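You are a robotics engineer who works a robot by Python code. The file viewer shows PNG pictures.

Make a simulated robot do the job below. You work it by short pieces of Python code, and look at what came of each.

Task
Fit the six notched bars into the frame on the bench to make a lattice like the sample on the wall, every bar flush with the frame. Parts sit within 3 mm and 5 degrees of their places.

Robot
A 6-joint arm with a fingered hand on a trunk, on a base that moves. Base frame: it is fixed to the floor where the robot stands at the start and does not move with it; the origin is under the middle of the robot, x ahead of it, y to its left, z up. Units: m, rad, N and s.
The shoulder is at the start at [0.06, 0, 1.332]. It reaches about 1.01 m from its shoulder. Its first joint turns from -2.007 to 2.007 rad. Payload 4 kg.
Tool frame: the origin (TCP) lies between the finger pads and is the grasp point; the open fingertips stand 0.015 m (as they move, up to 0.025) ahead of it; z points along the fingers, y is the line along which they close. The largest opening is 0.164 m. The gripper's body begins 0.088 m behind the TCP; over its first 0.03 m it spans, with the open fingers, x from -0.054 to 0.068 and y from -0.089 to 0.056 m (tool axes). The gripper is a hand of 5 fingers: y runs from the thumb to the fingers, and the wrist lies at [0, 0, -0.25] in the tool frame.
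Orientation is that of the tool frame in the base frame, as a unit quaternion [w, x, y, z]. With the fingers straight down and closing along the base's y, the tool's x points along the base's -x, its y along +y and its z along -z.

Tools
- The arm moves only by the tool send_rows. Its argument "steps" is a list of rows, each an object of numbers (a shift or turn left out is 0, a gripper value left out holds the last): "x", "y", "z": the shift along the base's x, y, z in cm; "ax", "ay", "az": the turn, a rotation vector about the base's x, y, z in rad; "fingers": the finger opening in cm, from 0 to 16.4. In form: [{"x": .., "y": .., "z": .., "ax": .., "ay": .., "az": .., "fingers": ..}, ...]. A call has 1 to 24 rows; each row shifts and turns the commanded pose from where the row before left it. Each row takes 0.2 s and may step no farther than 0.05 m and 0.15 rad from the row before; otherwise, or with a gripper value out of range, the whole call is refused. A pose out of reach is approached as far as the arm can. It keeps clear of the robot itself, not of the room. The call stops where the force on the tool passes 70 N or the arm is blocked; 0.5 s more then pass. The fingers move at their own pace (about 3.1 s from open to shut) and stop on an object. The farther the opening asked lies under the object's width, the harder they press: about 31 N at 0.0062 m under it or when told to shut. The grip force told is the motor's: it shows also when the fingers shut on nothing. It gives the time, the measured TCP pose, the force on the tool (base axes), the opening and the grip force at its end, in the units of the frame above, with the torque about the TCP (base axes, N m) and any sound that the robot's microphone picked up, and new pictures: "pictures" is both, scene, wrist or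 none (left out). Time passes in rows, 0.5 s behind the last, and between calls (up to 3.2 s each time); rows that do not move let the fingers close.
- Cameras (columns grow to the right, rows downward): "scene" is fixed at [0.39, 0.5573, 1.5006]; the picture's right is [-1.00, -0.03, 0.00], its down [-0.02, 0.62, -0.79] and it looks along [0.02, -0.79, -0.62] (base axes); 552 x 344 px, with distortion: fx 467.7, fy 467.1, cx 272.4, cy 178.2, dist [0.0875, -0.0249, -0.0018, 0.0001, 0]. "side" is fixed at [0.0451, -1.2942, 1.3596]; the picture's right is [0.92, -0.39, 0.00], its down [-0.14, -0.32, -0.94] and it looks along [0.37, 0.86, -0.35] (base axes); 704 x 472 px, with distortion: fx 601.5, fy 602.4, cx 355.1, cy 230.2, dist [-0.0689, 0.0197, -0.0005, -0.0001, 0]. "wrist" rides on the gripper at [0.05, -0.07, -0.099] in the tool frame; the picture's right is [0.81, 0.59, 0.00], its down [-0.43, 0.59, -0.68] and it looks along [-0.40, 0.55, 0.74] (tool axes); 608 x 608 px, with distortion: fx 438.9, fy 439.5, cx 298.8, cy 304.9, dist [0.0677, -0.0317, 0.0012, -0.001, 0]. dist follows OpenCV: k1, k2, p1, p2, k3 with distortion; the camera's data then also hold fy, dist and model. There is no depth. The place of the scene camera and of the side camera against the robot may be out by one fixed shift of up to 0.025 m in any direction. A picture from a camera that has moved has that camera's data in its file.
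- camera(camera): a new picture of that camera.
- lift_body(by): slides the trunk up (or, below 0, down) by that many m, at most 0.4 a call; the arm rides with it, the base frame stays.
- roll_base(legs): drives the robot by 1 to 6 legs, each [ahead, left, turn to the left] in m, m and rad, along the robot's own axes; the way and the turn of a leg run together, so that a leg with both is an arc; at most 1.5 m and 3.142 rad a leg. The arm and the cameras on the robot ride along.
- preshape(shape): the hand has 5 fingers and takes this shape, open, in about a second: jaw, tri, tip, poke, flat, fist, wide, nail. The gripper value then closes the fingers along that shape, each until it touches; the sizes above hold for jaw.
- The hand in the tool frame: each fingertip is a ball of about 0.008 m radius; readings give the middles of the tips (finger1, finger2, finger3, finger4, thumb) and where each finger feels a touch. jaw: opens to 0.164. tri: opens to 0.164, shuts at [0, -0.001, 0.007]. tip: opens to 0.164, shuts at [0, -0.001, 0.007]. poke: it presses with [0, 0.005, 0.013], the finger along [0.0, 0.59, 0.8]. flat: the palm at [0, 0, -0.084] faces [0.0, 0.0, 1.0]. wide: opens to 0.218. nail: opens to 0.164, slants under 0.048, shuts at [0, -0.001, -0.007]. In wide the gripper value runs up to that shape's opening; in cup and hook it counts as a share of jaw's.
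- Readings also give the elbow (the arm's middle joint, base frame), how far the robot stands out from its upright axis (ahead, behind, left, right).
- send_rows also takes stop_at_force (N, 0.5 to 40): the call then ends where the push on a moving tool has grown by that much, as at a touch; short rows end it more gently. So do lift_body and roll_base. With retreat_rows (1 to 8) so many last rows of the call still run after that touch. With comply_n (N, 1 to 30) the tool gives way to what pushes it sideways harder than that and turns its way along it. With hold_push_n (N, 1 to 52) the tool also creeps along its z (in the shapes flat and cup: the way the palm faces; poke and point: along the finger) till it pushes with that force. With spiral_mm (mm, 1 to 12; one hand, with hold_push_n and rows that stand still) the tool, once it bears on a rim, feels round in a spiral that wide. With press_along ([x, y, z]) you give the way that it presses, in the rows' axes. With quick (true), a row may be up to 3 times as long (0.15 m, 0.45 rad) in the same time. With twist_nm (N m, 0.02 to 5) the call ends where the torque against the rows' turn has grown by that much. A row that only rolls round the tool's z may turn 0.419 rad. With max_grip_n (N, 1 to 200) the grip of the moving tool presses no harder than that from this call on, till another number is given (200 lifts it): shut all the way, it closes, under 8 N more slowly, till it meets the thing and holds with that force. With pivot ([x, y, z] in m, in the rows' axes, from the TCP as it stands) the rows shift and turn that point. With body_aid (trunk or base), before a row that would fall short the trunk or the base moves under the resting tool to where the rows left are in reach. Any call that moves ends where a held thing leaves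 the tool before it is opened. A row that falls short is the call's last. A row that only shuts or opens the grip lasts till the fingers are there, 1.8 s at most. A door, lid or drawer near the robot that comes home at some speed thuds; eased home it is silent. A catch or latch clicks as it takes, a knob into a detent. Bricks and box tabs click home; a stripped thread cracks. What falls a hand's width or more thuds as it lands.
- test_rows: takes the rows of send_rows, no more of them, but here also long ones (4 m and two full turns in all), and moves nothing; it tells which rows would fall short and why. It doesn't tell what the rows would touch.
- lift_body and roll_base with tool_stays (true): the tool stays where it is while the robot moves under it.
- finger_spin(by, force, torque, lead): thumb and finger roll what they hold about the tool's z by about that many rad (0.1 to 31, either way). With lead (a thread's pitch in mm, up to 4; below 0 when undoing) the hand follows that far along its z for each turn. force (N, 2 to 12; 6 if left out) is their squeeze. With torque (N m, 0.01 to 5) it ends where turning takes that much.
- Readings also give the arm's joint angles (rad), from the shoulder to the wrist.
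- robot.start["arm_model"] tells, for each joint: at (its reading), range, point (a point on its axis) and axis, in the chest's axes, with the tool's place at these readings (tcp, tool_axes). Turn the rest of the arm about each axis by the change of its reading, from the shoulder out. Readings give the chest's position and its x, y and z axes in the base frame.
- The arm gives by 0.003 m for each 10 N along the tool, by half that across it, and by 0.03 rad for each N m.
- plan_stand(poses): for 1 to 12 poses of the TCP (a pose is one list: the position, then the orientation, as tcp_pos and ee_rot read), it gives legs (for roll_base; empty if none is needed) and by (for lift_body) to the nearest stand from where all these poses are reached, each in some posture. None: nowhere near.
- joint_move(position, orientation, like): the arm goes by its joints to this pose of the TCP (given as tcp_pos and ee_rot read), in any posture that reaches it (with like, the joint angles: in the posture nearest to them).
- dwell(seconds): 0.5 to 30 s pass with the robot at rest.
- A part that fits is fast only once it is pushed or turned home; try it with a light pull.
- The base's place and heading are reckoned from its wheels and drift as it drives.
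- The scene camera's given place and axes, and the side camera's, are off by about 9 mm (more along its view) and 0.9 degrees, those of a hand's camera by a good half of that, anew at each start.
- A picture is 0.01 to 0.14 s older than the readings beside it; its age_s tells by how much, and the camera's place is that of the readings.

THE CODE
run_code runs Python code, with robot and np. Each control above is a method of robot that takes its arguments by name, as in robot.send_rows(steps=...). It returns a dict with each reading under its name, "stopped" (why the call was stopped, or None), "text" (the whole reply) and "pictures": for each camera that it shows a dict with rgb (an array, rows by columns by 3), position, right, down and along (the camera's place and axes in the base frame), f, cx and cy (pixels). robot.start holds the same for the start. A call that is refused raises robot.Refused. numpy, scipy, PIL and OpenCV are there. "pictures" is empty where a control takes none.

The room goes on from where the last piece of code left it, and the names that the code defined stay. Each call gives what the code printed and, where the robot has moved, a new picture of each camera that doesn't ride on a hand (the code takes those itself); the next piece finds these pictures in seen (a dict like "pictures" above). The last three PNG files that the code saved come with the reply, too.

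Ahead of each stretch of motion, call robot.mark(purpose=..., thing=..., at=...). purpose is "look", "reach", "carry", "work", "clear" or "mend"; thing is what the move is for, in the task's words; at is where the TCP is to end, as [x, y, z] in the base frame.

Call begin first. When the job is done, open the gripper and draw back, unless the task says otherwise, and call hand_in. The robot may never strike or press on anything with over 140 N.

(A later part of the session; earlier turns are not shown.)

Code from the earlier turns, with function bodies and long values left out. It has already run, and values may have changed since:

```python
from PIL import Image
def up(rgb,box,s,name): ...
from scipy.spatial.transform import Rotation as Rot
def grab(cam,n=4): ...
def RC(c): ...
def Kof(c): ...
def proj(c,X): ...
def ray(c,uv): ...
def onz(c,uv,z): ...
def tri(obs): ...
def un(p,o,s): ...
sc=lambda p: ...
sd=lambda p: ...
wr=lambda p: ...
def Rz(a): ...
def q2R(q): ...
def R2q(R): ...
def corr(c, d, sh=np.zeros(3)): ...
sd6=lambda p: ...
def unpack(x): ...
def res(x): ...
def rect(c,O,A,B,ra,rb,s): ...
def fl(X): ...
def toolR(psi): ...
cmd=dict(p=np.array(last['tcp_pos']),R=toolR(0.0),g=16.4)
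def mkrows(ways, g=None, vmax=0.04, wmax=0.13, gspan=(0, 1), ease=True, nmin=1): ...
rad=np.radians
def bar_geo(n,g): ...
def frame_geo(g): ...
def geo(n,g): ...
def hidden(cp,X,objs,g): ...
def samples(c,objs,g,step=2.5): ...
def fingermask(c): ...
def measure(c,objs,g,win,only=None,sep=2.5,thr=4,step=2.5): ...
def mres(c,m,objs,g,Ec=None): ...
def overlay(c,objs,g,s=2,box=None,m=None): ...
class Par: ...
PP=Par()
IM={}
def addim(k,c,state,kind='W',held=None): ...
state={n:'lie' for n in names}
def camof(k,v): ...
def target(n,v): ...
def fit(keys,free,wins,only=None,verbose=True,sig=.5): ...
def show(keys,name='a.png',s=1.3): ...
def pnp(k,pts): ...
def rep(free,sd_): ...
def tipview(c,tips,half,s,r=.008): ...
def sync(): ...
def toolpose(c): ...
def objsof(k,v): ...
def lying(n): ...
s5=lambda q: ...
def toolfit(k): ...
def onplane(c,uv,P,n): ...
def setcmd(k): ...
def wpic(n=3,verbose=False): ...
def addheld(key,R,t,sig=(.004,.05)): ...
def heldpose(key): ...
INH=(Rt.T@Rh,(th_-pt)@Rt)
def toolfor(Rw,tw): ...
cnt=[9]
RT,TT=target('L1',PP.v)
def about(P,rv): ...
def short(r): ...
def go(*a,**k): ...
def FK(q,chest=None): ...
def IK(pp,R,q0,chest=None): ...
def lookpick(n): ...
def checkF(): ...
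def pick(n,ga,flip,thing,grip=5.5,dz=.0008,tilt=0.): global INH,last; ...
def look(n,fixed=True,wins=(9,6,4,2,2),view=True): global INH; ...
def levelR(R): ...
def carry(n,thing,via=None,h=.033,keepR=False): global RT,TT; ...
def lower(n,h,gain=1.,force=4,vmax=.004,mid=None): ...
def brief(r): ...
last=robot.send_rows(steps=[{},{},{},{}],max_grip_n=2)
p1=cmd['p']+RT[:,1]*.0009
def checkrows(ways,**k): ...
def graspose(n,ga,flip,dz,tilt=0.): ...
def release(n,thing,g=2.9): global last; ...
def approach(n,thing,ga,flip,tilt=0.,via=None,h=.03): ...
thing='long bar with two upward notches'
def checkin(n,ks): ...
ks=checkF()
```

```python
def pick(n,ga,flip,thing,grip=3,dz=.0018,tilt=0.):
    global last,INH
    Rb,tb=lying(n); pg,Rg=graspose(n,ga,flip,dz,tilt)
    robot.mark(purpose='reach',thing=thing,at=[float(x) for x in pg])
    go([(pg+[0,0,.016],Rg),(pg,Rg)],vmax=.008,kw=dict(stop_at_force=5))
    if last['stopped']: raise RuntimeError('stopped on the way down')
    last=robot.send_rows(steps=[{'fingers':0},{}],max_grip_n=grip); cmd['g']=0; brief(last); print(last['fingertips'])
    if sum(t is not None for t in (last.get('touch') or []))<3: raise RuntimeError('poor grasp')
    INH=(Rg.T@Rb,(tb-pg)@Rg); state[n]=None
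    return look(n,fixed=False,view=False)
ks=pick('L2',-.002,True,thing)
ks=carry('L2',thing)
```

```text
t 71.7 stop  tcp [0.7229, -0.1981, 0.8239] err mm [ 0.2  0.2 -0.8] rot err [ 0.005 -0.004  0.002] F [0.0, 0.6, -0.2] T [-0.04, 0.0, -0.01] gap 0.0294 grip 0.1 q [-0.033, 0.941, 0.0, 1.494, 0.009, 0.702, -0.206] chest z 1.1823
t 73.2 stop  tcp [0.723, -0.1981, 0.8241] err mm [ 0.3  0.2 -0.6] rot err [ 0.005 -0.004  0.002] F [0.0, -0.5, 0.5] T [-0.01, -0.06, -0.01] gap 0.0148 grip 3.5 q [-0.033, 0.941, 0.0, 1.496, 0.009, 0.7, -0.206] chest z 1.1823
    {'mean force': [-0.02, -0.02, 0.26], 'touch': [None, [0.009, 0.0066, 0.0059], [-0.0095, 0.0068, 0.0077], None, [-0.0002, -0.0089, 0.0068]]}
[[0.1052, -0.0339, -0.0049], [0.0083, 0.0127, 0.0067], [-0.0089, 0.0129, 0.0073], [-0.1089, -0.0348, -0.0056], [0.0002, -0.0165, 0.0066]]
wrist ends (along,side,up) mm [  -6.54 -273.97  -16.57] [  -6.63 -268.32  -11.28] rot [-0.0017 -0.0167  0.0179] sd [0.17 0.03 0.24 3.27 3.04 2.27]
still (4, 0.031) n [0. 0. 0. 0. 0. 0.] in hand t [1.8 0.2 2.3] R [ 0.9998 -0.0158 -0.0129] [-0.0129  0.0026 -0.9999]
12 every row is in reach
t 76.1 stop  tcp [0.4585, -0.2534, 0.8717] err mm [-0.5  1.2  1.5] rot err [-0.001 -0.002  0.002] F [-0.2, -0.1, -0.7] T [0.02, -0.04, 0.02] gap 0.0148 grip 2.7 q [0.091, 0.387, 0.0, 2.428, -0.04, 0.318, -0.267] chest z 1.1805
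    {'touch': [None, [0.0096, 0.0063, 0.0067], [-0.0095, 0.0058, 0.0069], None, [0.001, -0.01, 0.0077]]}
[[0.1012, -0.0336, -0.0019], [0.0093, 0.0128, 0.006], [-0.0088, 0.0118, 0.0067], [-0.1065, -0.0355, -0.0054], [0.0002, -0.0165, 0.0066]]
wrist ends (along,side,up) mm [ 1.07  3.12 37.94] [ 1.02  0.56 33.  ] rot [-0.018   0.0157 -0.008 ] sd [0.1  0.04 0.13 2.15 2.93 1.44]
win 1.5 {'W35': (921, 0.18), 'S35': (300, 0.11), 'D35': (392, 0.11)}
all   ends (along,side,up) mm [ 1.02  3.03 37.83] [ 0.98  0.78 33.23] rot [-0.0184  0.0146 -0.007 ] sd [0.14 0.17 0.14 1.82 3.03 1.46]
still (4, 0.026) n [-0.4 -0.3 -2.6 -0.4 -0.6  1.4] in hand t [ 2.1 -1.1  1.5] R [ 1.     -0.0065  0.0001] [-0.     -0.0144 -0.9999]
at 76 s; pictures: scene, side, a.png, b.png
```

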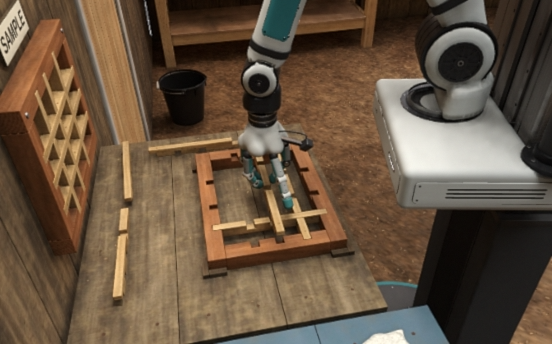

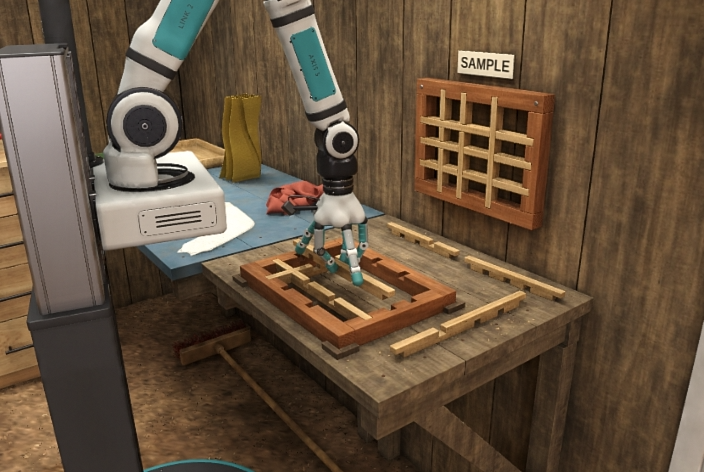

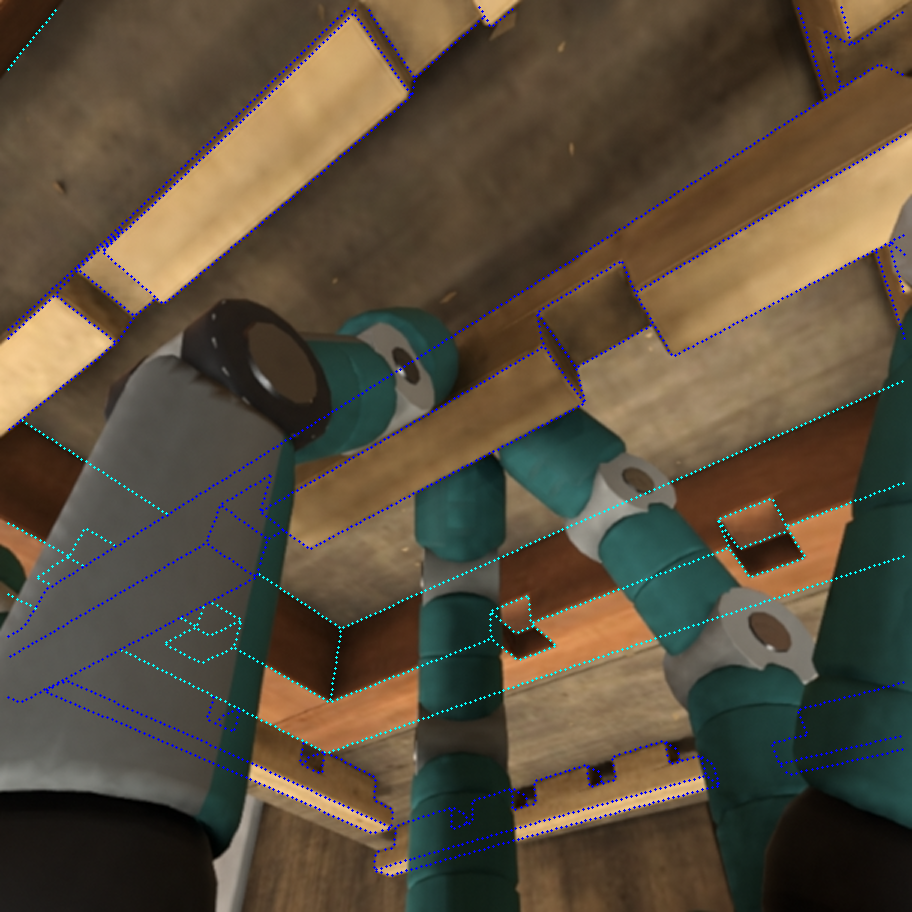

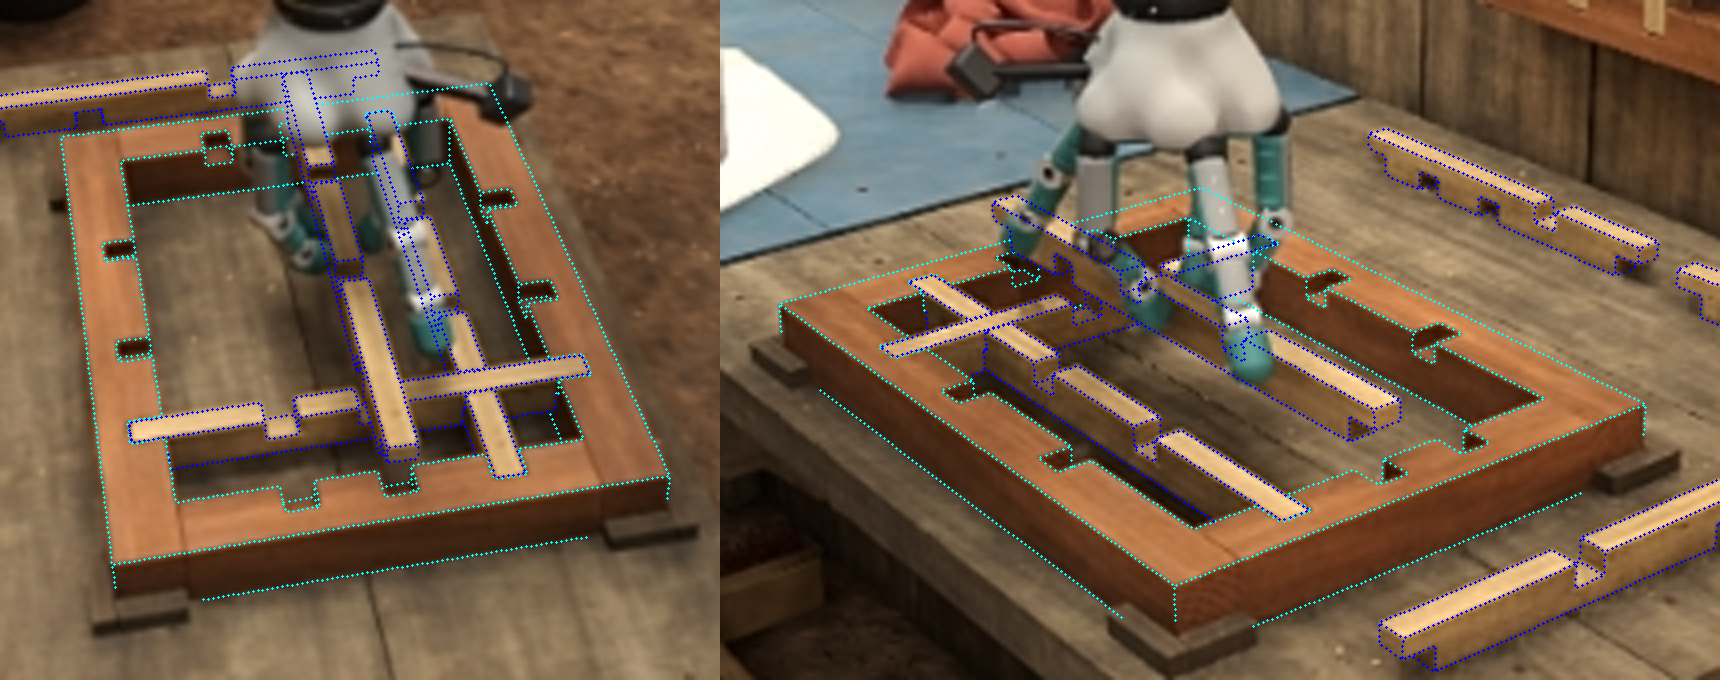

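```python
ks=lower('L2',.015,force=4,mid=.027)
```

```text
t 78.0 stop  tcp [0.4605, -0.2552, 0.8503] err mm [ 0.2 -0.6 -1. ] rot err [-0.005 -0.002 -0.001] F [0.0, -0.6, -0.4] T [-0.01, 0.01, 0.0] gap 0.0148 grip 2.8 q [0.096, 0.466, 0.0, 2.393, -0.028, 0.293, -0.293] chest z 1.1805
    {'touch': [None, [0.0095, 0.0056, 0.0054], [-0.0092, 0.0054, 0.0073], None, [-0.0007, -0.01, 0.007]]}
wrist ends (along,side,up) mm [-0.03 -0.45 14.75] [-0.04  0.53 14.08] rot [-0.0029  0.0021  0.0031] sd [0.1  0.03 0.15 2.29 2.8  1.44]
win 1.5 {'W36': (850, 0.19), 'S36': (290, 0.12), 'D36': (371, 0.1)}
all   ends (along,side,up) mm [-0.05 -0.48 14.81] [-0.05  0.57 14.1 ] rot [-0.0032  0.0022  0.0033] sd [0.15 0.19 0.16 2.01 2.92 1.68]
still (4, 0.034) n [ 0.6 -0.8 -1.1 -1.2 -1.2 -0.5] in hand t [ 2.1 -1.2  1.3] R [ 1.     -0.0085 -0.0019] [-0.002  -0.018  -0.9998]
at 78 s; pictures: scene, side, a.png, b.png
```

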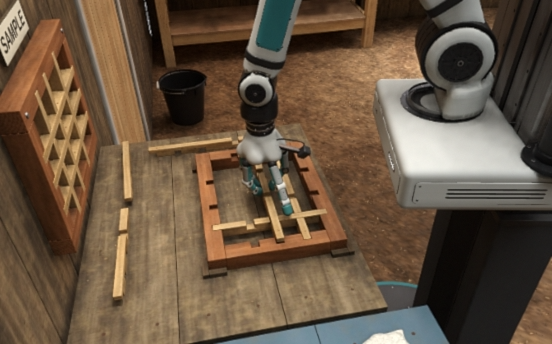

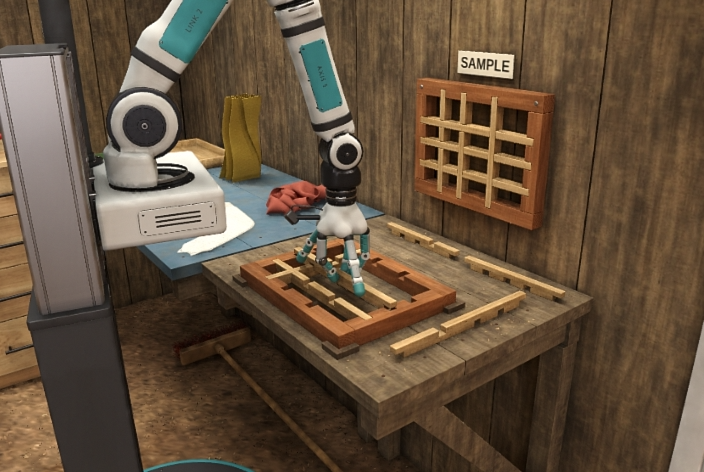

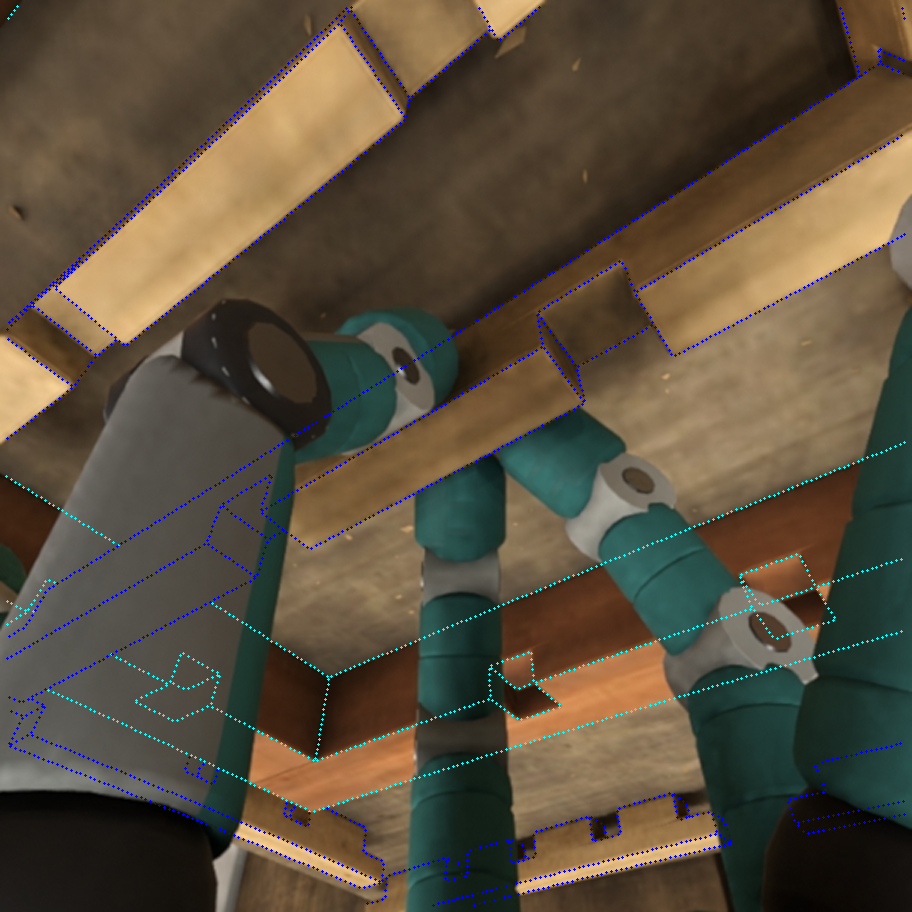

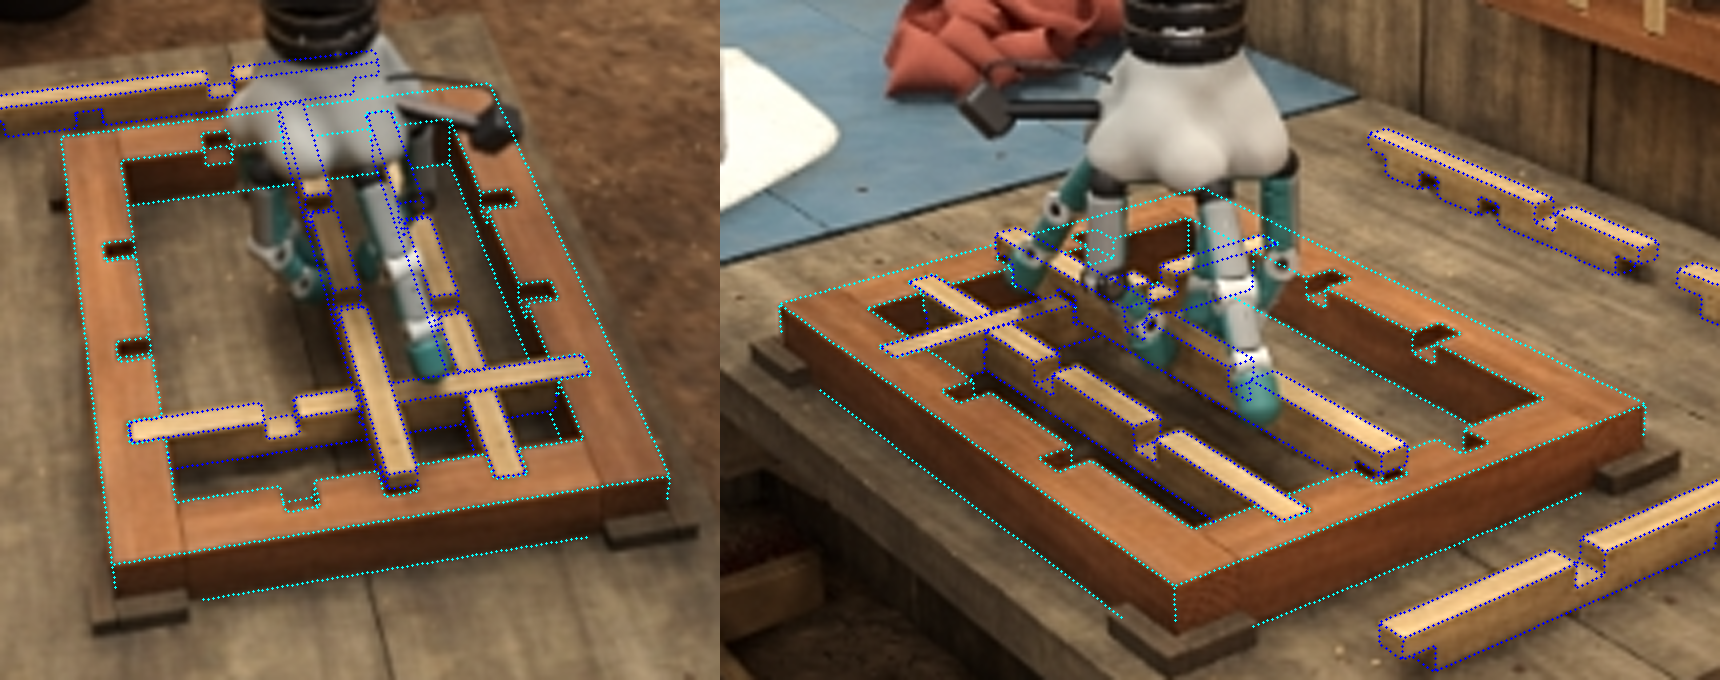

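```python
def seat(n,h=-.0015,mid=.0135,force=5,grip=2.2,gain=1.,dv=0.):
    pe,Re=toolfor(RT,TT+RT[:,1]*dv+[0,0,h])
    rv=Rot.from_matrix(Re@cmd['R'].T).as_rotvec()*[.5,.5,gain]; Re=Rot.from_rotvec(rv).as_matrix()@cmd['R']; pe=TT+RT[:,1]*dv+[0,0,h]-Re@INH[1]
    go([(pe+[0,0,mid-h],Re),(pe+[0,0,mid-h-.003],Re),(pe,Re)],vmax=.003,kw=dict(stop_at_force=force,max_grip_n=grip)); print(last['fingertips'])
    return look(n)
ks=seat('L2')
```

```text
t 79.7 stop stopped in row 6: the force on the tool changed by as much a tcp [0.4607, -0.2554, 0.8419] err mm [ 0.3 -0.8  7.3] rot err [-0.001  0.001 -0.005] F [-0.7, 1.8, -1.0] T [0.01, 0.01, 0.07] gap 0.0148 grip 2.2 q [0.096, 0.494, 0.0, 2.386, -0.031, 0.274, -0.281] chest z 1.1805
    {'touch': [None, [0.0102, 0.0058, 0.0078], [-0.0096, 0.0065, 0.0068], None, [0.0003, -0.0098, 0.0072]]}
t: 79.7
tcp_pos: [0.4607, -0.2554, 0.8419]
ee_rot: [-0.004, 0.626, 0.78, -0.008]
wrist_force: [-0.7, 1.8, -1.0]
wrist_torque: [0.01, 0.01, 0.07]
finger_gap: 0.0148
grasp_force: 2.2
shape: tri
fingertips: [[0.1043, -0.0343, -0.0041], [0.01, 0.0129, 0.0066], [-0.0092, 0.0129, 0.0072], [-0.1044, -0.034, -0.0045], [0.0002, -0.0165, 0.0066]]
touch: [-, [0.0102, 0.0058, 0.0078], [-0.0096, 0.0065, 0.0068], -, [0.0003, -0.0098, 0.0072]]
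joint angles: [0.096, 0.494, 0.0, 2.386, -0.031, 0.274, -0.281]
elbow: [0.3213, -0.2394, 1.4764]
joints allow a turn about the tool's z of: [3.316, -2.618]
trunk travel left (down, up): [-0.71, 0.28]
robot x, y, heading: [0.061, -0.223, 0.002]
stands out: [0.459, 0.333, 0.312, 0.313]
chest position: [0.0623, -0.2199, 1.1805]
chest axes: [[1.0, 0.0014, -0.0012], [-0.0014, 1.0, -0.0008], [0.0012, 0.0008, 1.0]]
stopped in row 6: the force on the tool changed by as much as was asked; the commanded pose now lies on the row's line, as far along as the tool got
[[0.1043, -0.0343, -0.0041], [0.01, 0.0129, 0.0066], [-0.0092, 0.0129, 0.0072], [-0.1044, -0.034, -0.0045], [0.0002, -0.0165, 0.0066]]
wrist ends (along,side,up) mm [-1.04  3.11 12.57] [-1.11  3.64  6.11] rot [0.0041 0.0204 0.0016] sd [ 0.39  0.08  0.43  8.5  16.94  5.41]
win 1.5 {'W37': (509, 0.22), 'S37': (287, 0.12), 'D37': (373, 0.11)}
all   ends (along,side,up) mm [-1.32 -0.24 14.48] [-1.65  2.55  0.35] rot [0.0304 0.0448 0.0082] sd [ 0.38  0.22  0.39  5.26 14.52  4.38]
still (4, 0.026) n [ 0.7  1.  -0.6 -0.9  0.2  0.5] in hand t [ 1.3 -2.6 -0.2] R [ 0.999  -0.0225  0.0399] [ 0.0402  0.0143 -0.9991]
at 80 s; pictures: scene, side, a.png, b.png
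```

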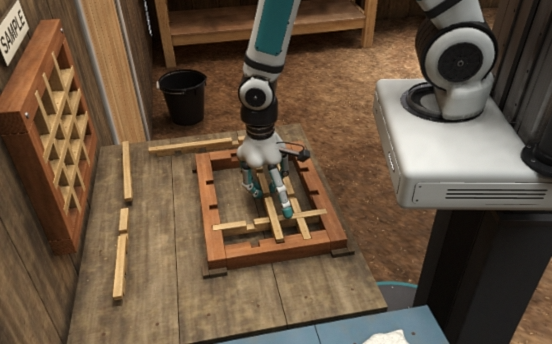

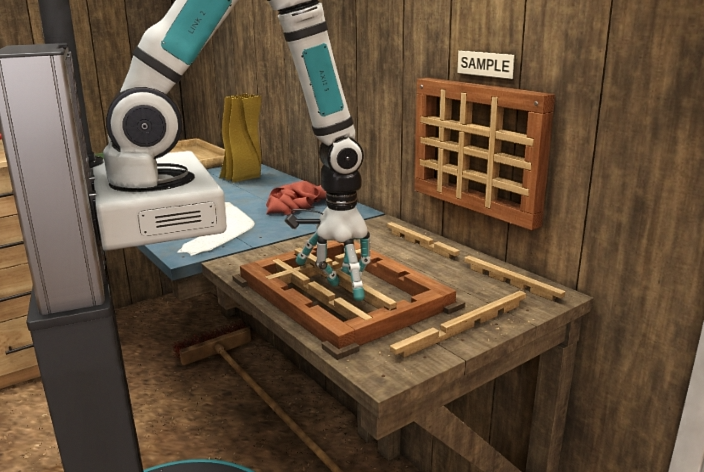

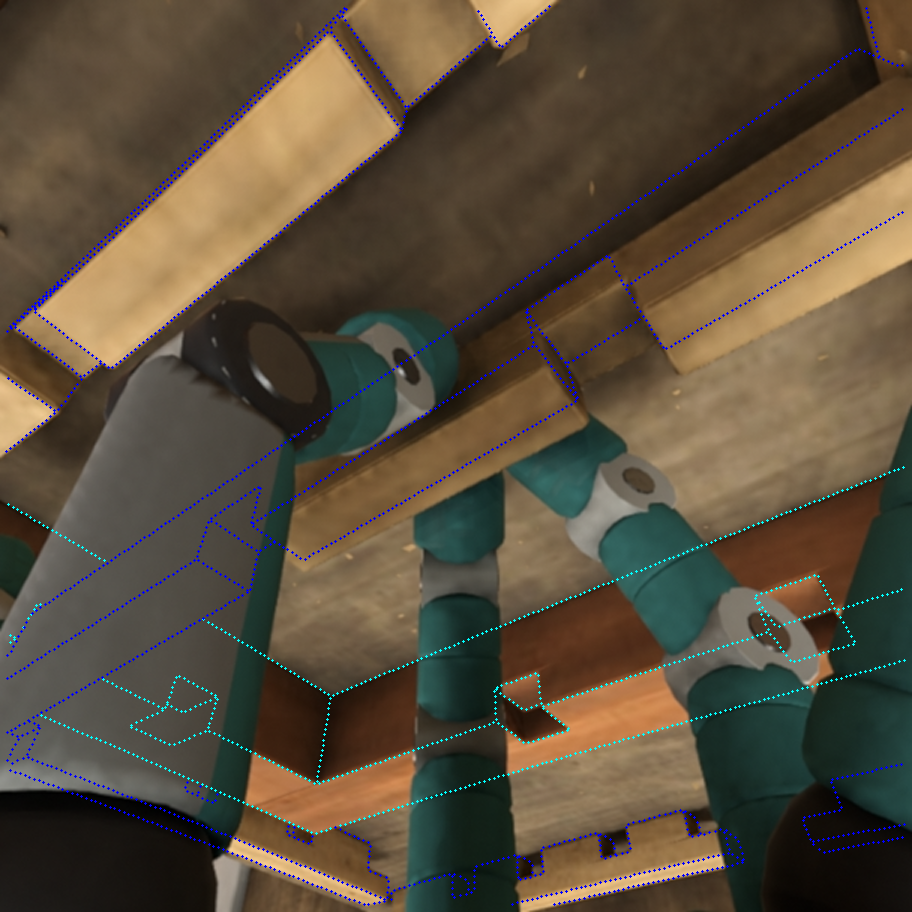

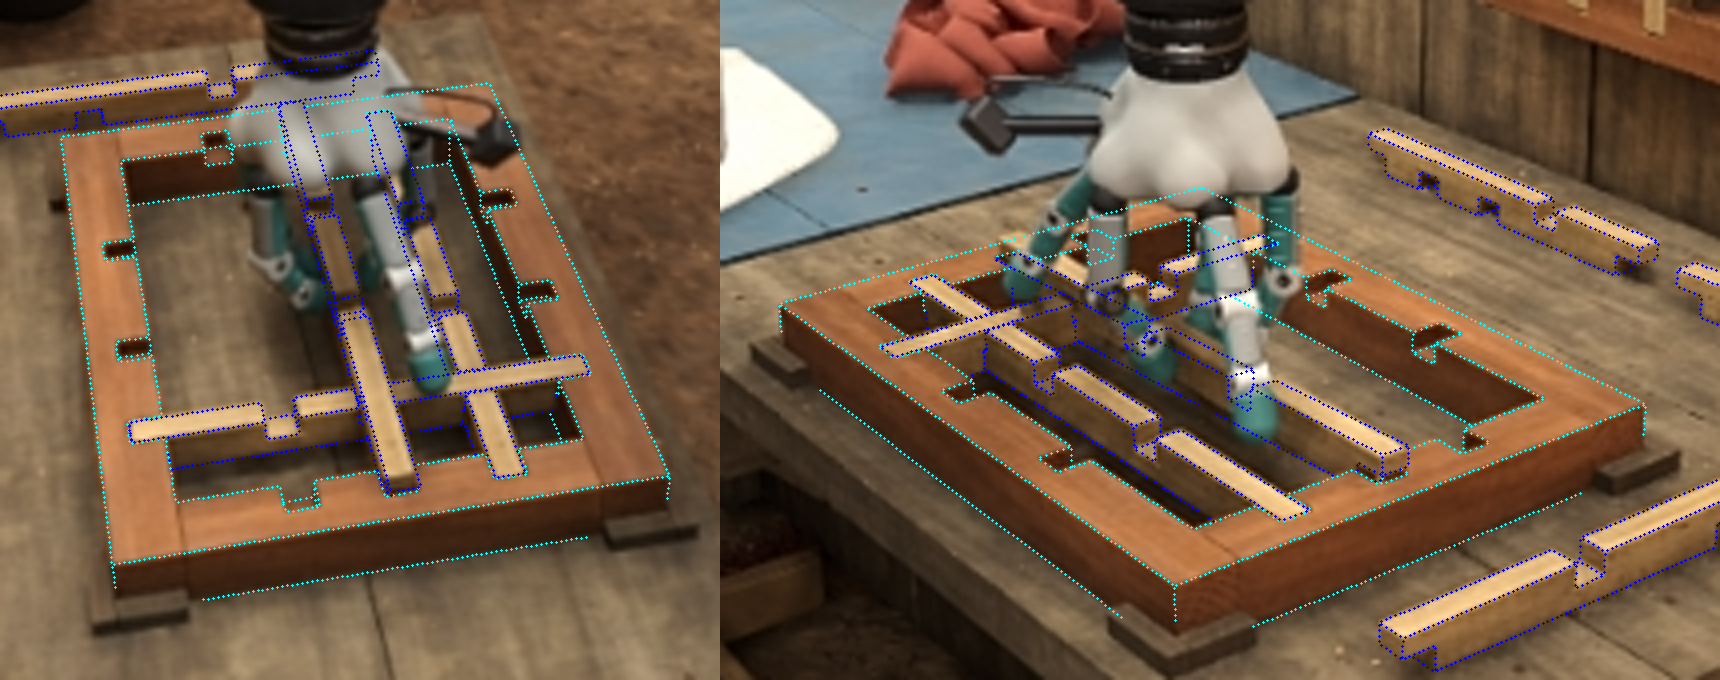

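```python
def score(ks,n):
    s=0
    for k in ks:
        m=measure(camof(k,PP.v),objsof(k,PP.v),PP.v['g'],2,[n])
        if m is not None: s+=(np.exp(-(m['off']/.6)**2)*m['w']).sum()
    return s
def refit(n,ks,guesses):
    global INH
    hk=IM[ks[0]]['state'][n]; RT,TT=target(n,PP.v); L=PP.v['g'][13 if n[0]=='L' else 14]/2-.009; best=None
    for (ha,hb) in guesses:
        addheld(hk,RT@Rot.from_rotvec([0,-(hb-ha)/(2*L),0]).as_matrix(),TT+[0,0,(ha+hb)/2],(.002,.03))
        fit(ks,[hk],[9,6,4,2],only=[n],verbose=False); s=score(ks,n); print((ha,hb),round(s,1))
        if best is None or s>best[0]: best=(s,heldpose(hk))
    addheld(hk,*best[1],(.002,.03)); fit(ks,[hk,'n'+ks[0]],[2,2,1.5],only=[n,'F'],verbose=False)
    Rh,th=heldpose(hk); e=[((th+Rh@np.array([a,0,0]))-TT)@RT-[a,0,0] for a in(-L,L)]
    print('ends (along,side,up) mm',np.round(e[0]*1e3,2),np.round(e[1]*1e3,2),'rot',np.round(Rot.from_matrix(RT.T@Rh).as_rotvec(),4))
    Rt,pt=toolfit(ks[0]); INH=(Rt.T@Rh,(th-pt)@Rt); print('in hand',np.round(INH[1]*1e3,1),np.round(INH[0][:,0],4),np.round(INH[0][:,2],4)); setcmd(ks[0])
    show([ks[0]],'a.png',1.5)
    Image.fromarray(np.hstack([overlay(camof(ks[1],PP.v),objsof(ks[1],PP.v),PP.v['g'],4,(180,120,360,290)),overlay(camof(ks[2],PP.v),objsof(ks[2],PP.v),PP.v['g'],4,(225,190,475,360))])).save('b.png')
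refit('L2',ks,[(.012,.012),(.006,.012),(.012,.006),(.009,.012)])
```

```text
(0.012, 0.012) 380.2
(0.006, 0.012) 382.0
(0.012, 0.006) 383.2
(0.009, 0.012) 381.5
ends (along,side,up) mm [-0.72  0.55 13.34] [-0.73 -0.64 11.66] rot [-0.0011  0.0053 -0.0038]
in hand [ 1.9 -1.  -5. ] [ 1.     -0.0096  0.0012] [ 0.0011 -0.0166 -0.9999]
at 80 s; pictures: a.png, b.png
```

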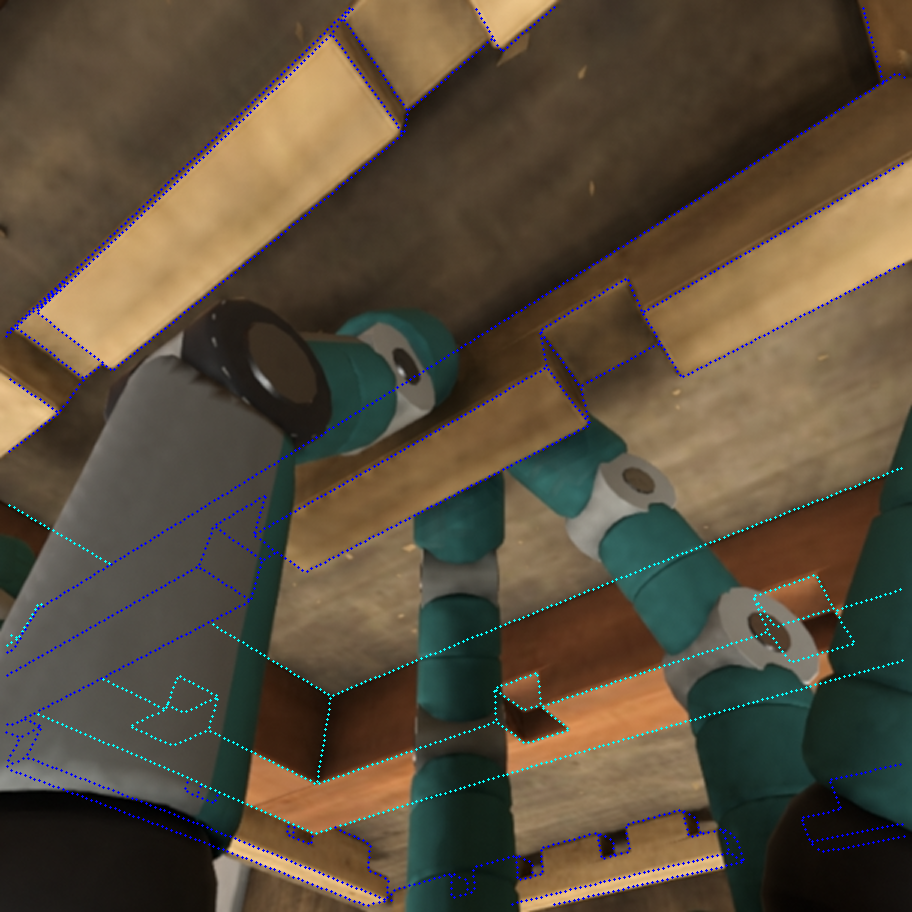

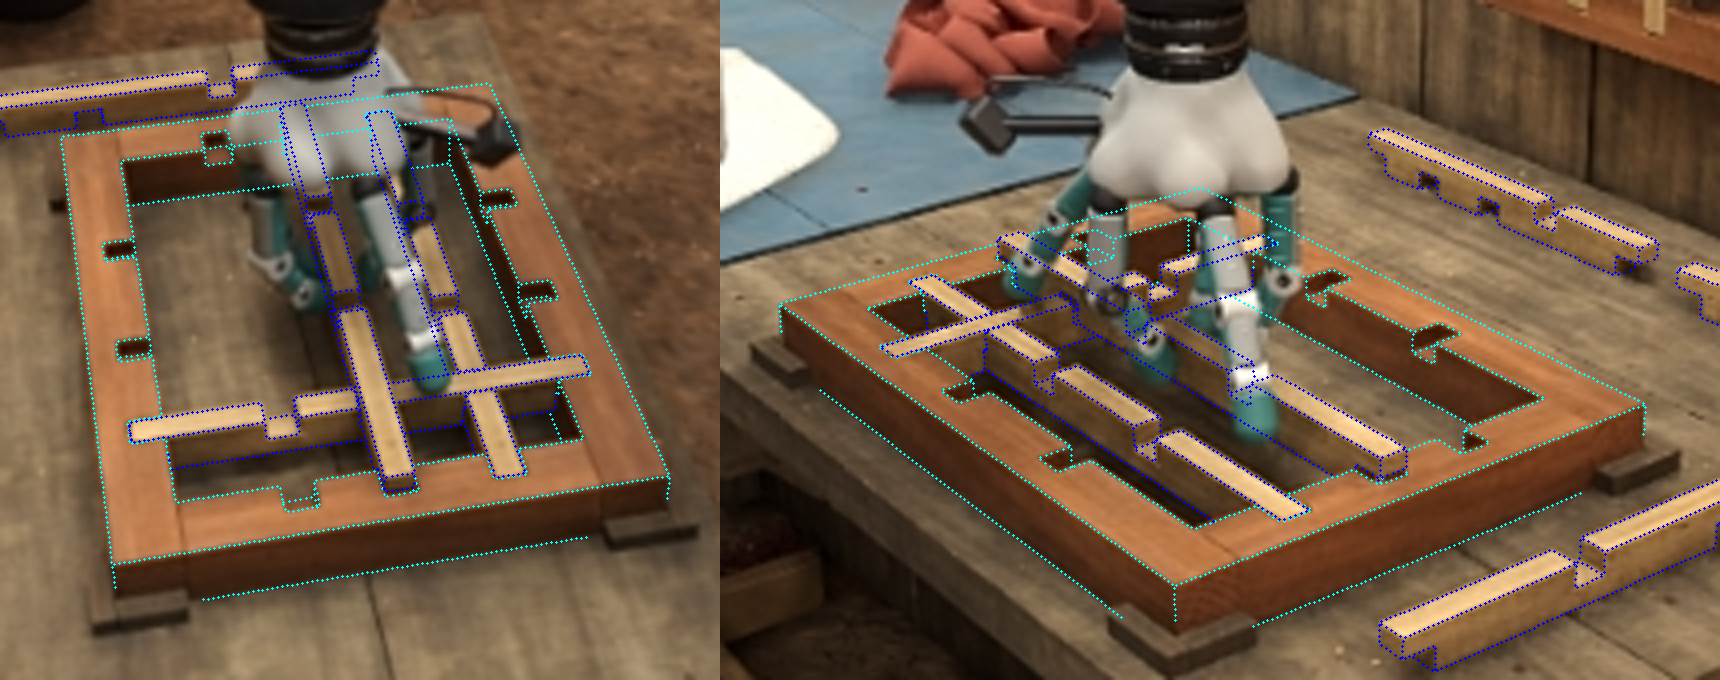

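```python
pe,Re=toolfor(RT,TT+[0,0,.0128])
rv=Rot.from_matrix(Re@cmd['R'].T).as_rotvec()*[0,0,1]; Re=Rot.from_rotvec(rv).as_matrix()@cmd['R']; pe=TT+[0,0,.0128]-Re@INH[1]
print(pe-cmd['p'],rv)
go([(pe,Re)],nmin=2,kw=dict(stop_at_force=5))
ks=look('L2')
```

```text
[-0.0002  0.0007  0.0003] [0.     0.     0.0038]
t 80.4 stop  tcp [0.4597, -0.254, 0.8429] err mm [-0.4  0.5  0.3] rot err [-0.001 -0.002  0.003] F [0.3, -0.3, -0.8] T [-0.01, 0.0, 0.02] gap 0.0148 grip 1.9 q [0.093, 0.492, 0.0, 2.389, -0.035, 0.272, -0.283] chest z 1.1805
    {'touch': [None, [0.0106, 0.0056, 0.0072], [-0.0108, 0.0057, 0.0061], None, [-0.0007, -0.0102, 0.0073]]}
wrist ends (along,side,up) mm [ 0.2   2.55 13.22] [ 0.16 -2.14 11.48] rot [ 0.0006  0.0055 -0.0148] sd [0.13 0.05 0.19 3.29 2.78 2.22]
win 1.5 {'W38': (863, 0.19), 'S38': (290, 0.12), 'D38': (366, 0.11)}
all   ends (along,side,up) mm [ 0.17  2.36 13.28] [ 0.14 -1.91 11.74] rot [-0.0004  0.0049 -0.0135] sd [0.23 0.2  0.23 2.79 3.01 2.17]
still (4, 0.032) n [-0.4  0.  -0.6 -2.9 -1.5  1. ] in hand t [ 1.6 -0.9 -5. ] R [ 1.      0.0072 -0.0006] [-0.0004 -0.0181 -0.9998]
at 80 s; pictures: scene, side, a.png, b.png
```

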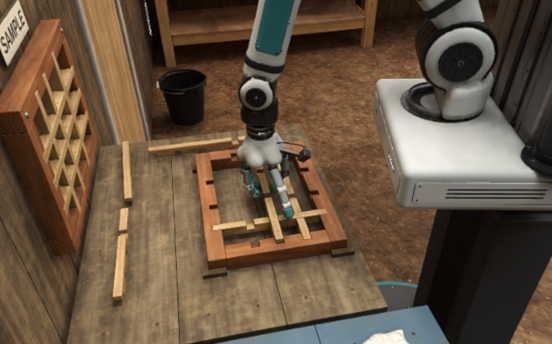

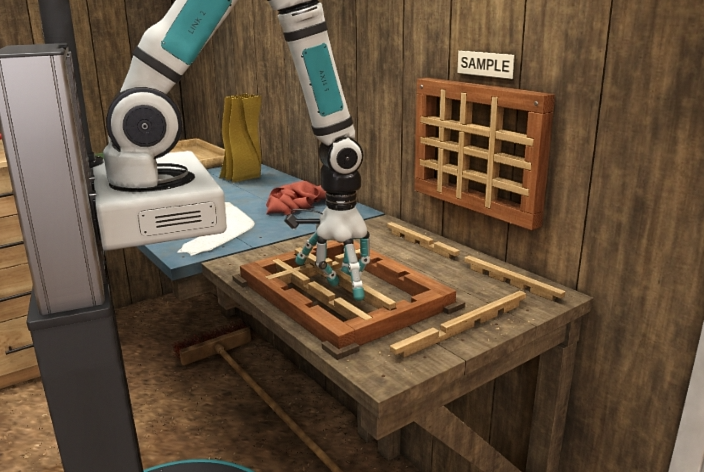

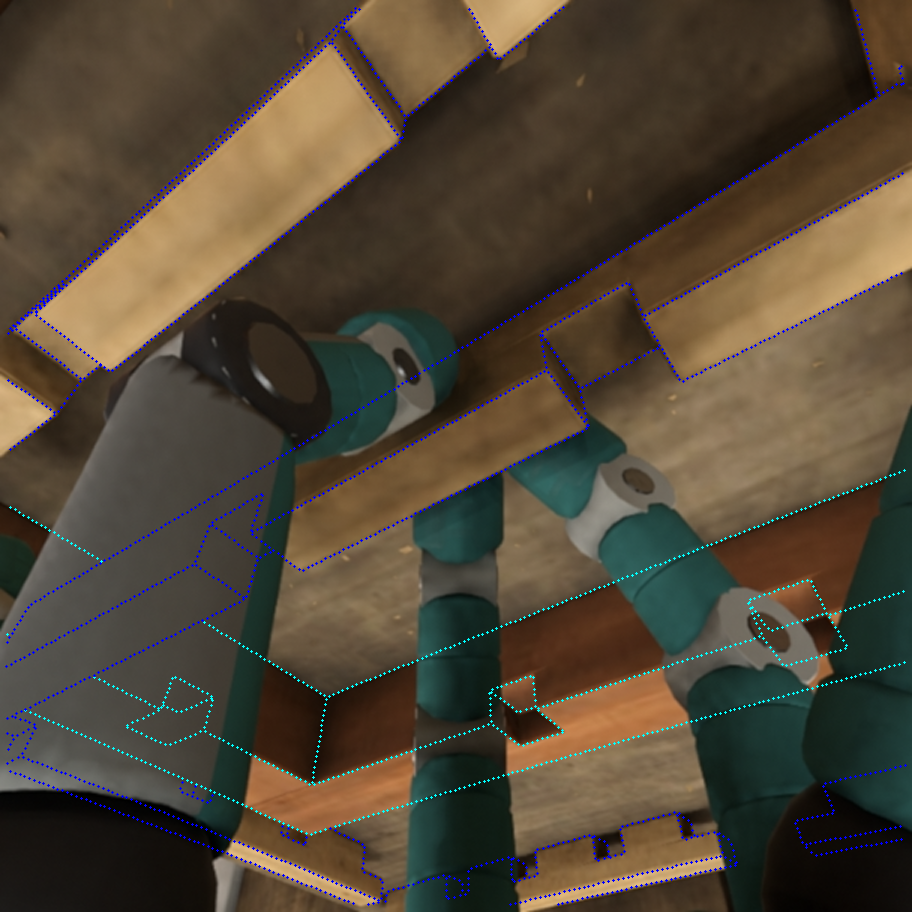

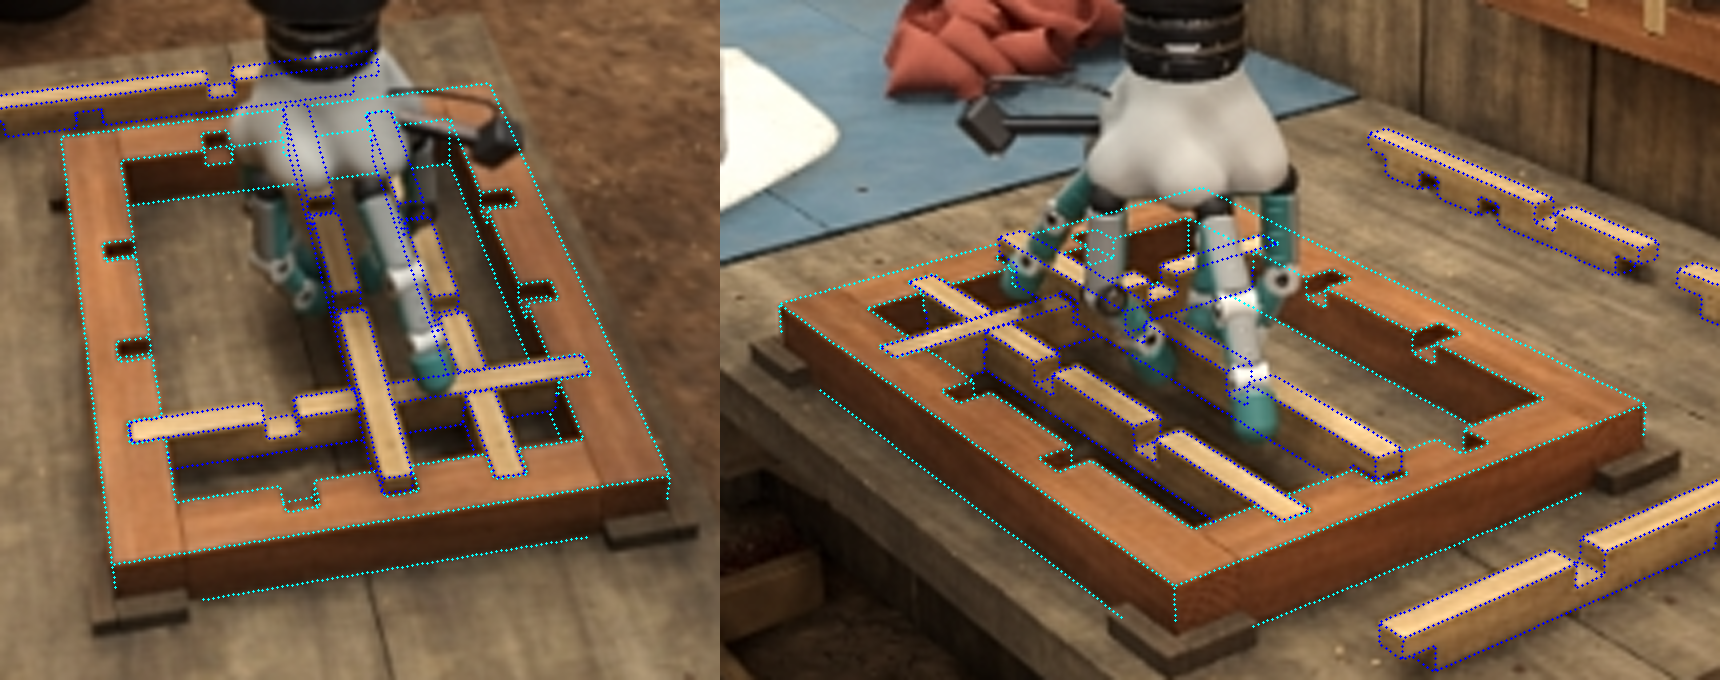

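```python
def trim(n,h,gain=(0,0,1),**k):
    pe,Re=toolfor(RT,TT+[0,0,h])
    rv=Rot.from_matrix(Re@cmd['R'].T).as_rotvec()*gain; Re=Rot.from_rotvec(rv).as_matrix()@cmd['R']; pe=TT+[0,0,h]-Re@INH[1]
    print('trim',np.round((pe-cmd['p'])*1e3,2),rv)
    go([(pe,Re)],nmin=3,kw=dict(stop_at_force=5,**k))
    return look(n)
ks=trim('L2',.0135,(.7,.7,1))
```

```text
trim [ 0.27 -0.07  0.98] [0.0032 0.0011 0.0135]
t 81.4 stop  tcp [0.4596, -0.2543, 0.8445] err mm [-0.4 -0.1  1.2] rot err [ 0.006 -0.001 -0.005] F [-0.6, -0.3, -1.0] T [0.0, 0.02, 0.02] gap 0.0148 grip 1.7 q [0.099, 0.49, 0.0, 2.388, -0.007, 0.278, -0.326] chest z 1.1805
    {'touch': [None, [0.0103, 0.0073, 0.0064], [-0.0091, 0.0067, 0.007], None, [0.0007, -0.0093, 0.0074]]}
wrist ends (along,side,up) mm [-0.28 -1.2  11.86] [-0.3   0.83 14.54] rot [ 0.0056 -0.0085  0.0065] sd [0.18 0.04 0.25 4.5  3.05 3.14]
win 1.5 {'W39': (859, 0.2), 'S39': (294, 0.12), 'D39': (367, 0.11)}
all   ends (along,side,up) mm [-0.38 -1.32 11.86] [-0.41  1.24 15.11] rot [ 0.0038 -0.0103  0.0081] sd [0.2  0.21 0.23 2.77 3.22 2.17]
still (4, 0.029) n [-0.2 -1.  -1.  -1.4 -0.7 -0.6] in hand t [ 1.6 -0.5 -4.8] R [ 1.     -0.004  -0.0068] [-0.0068 -0.0129 -0.9999]
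at 81 s; pictures: scene, side, a.png, b.png
```

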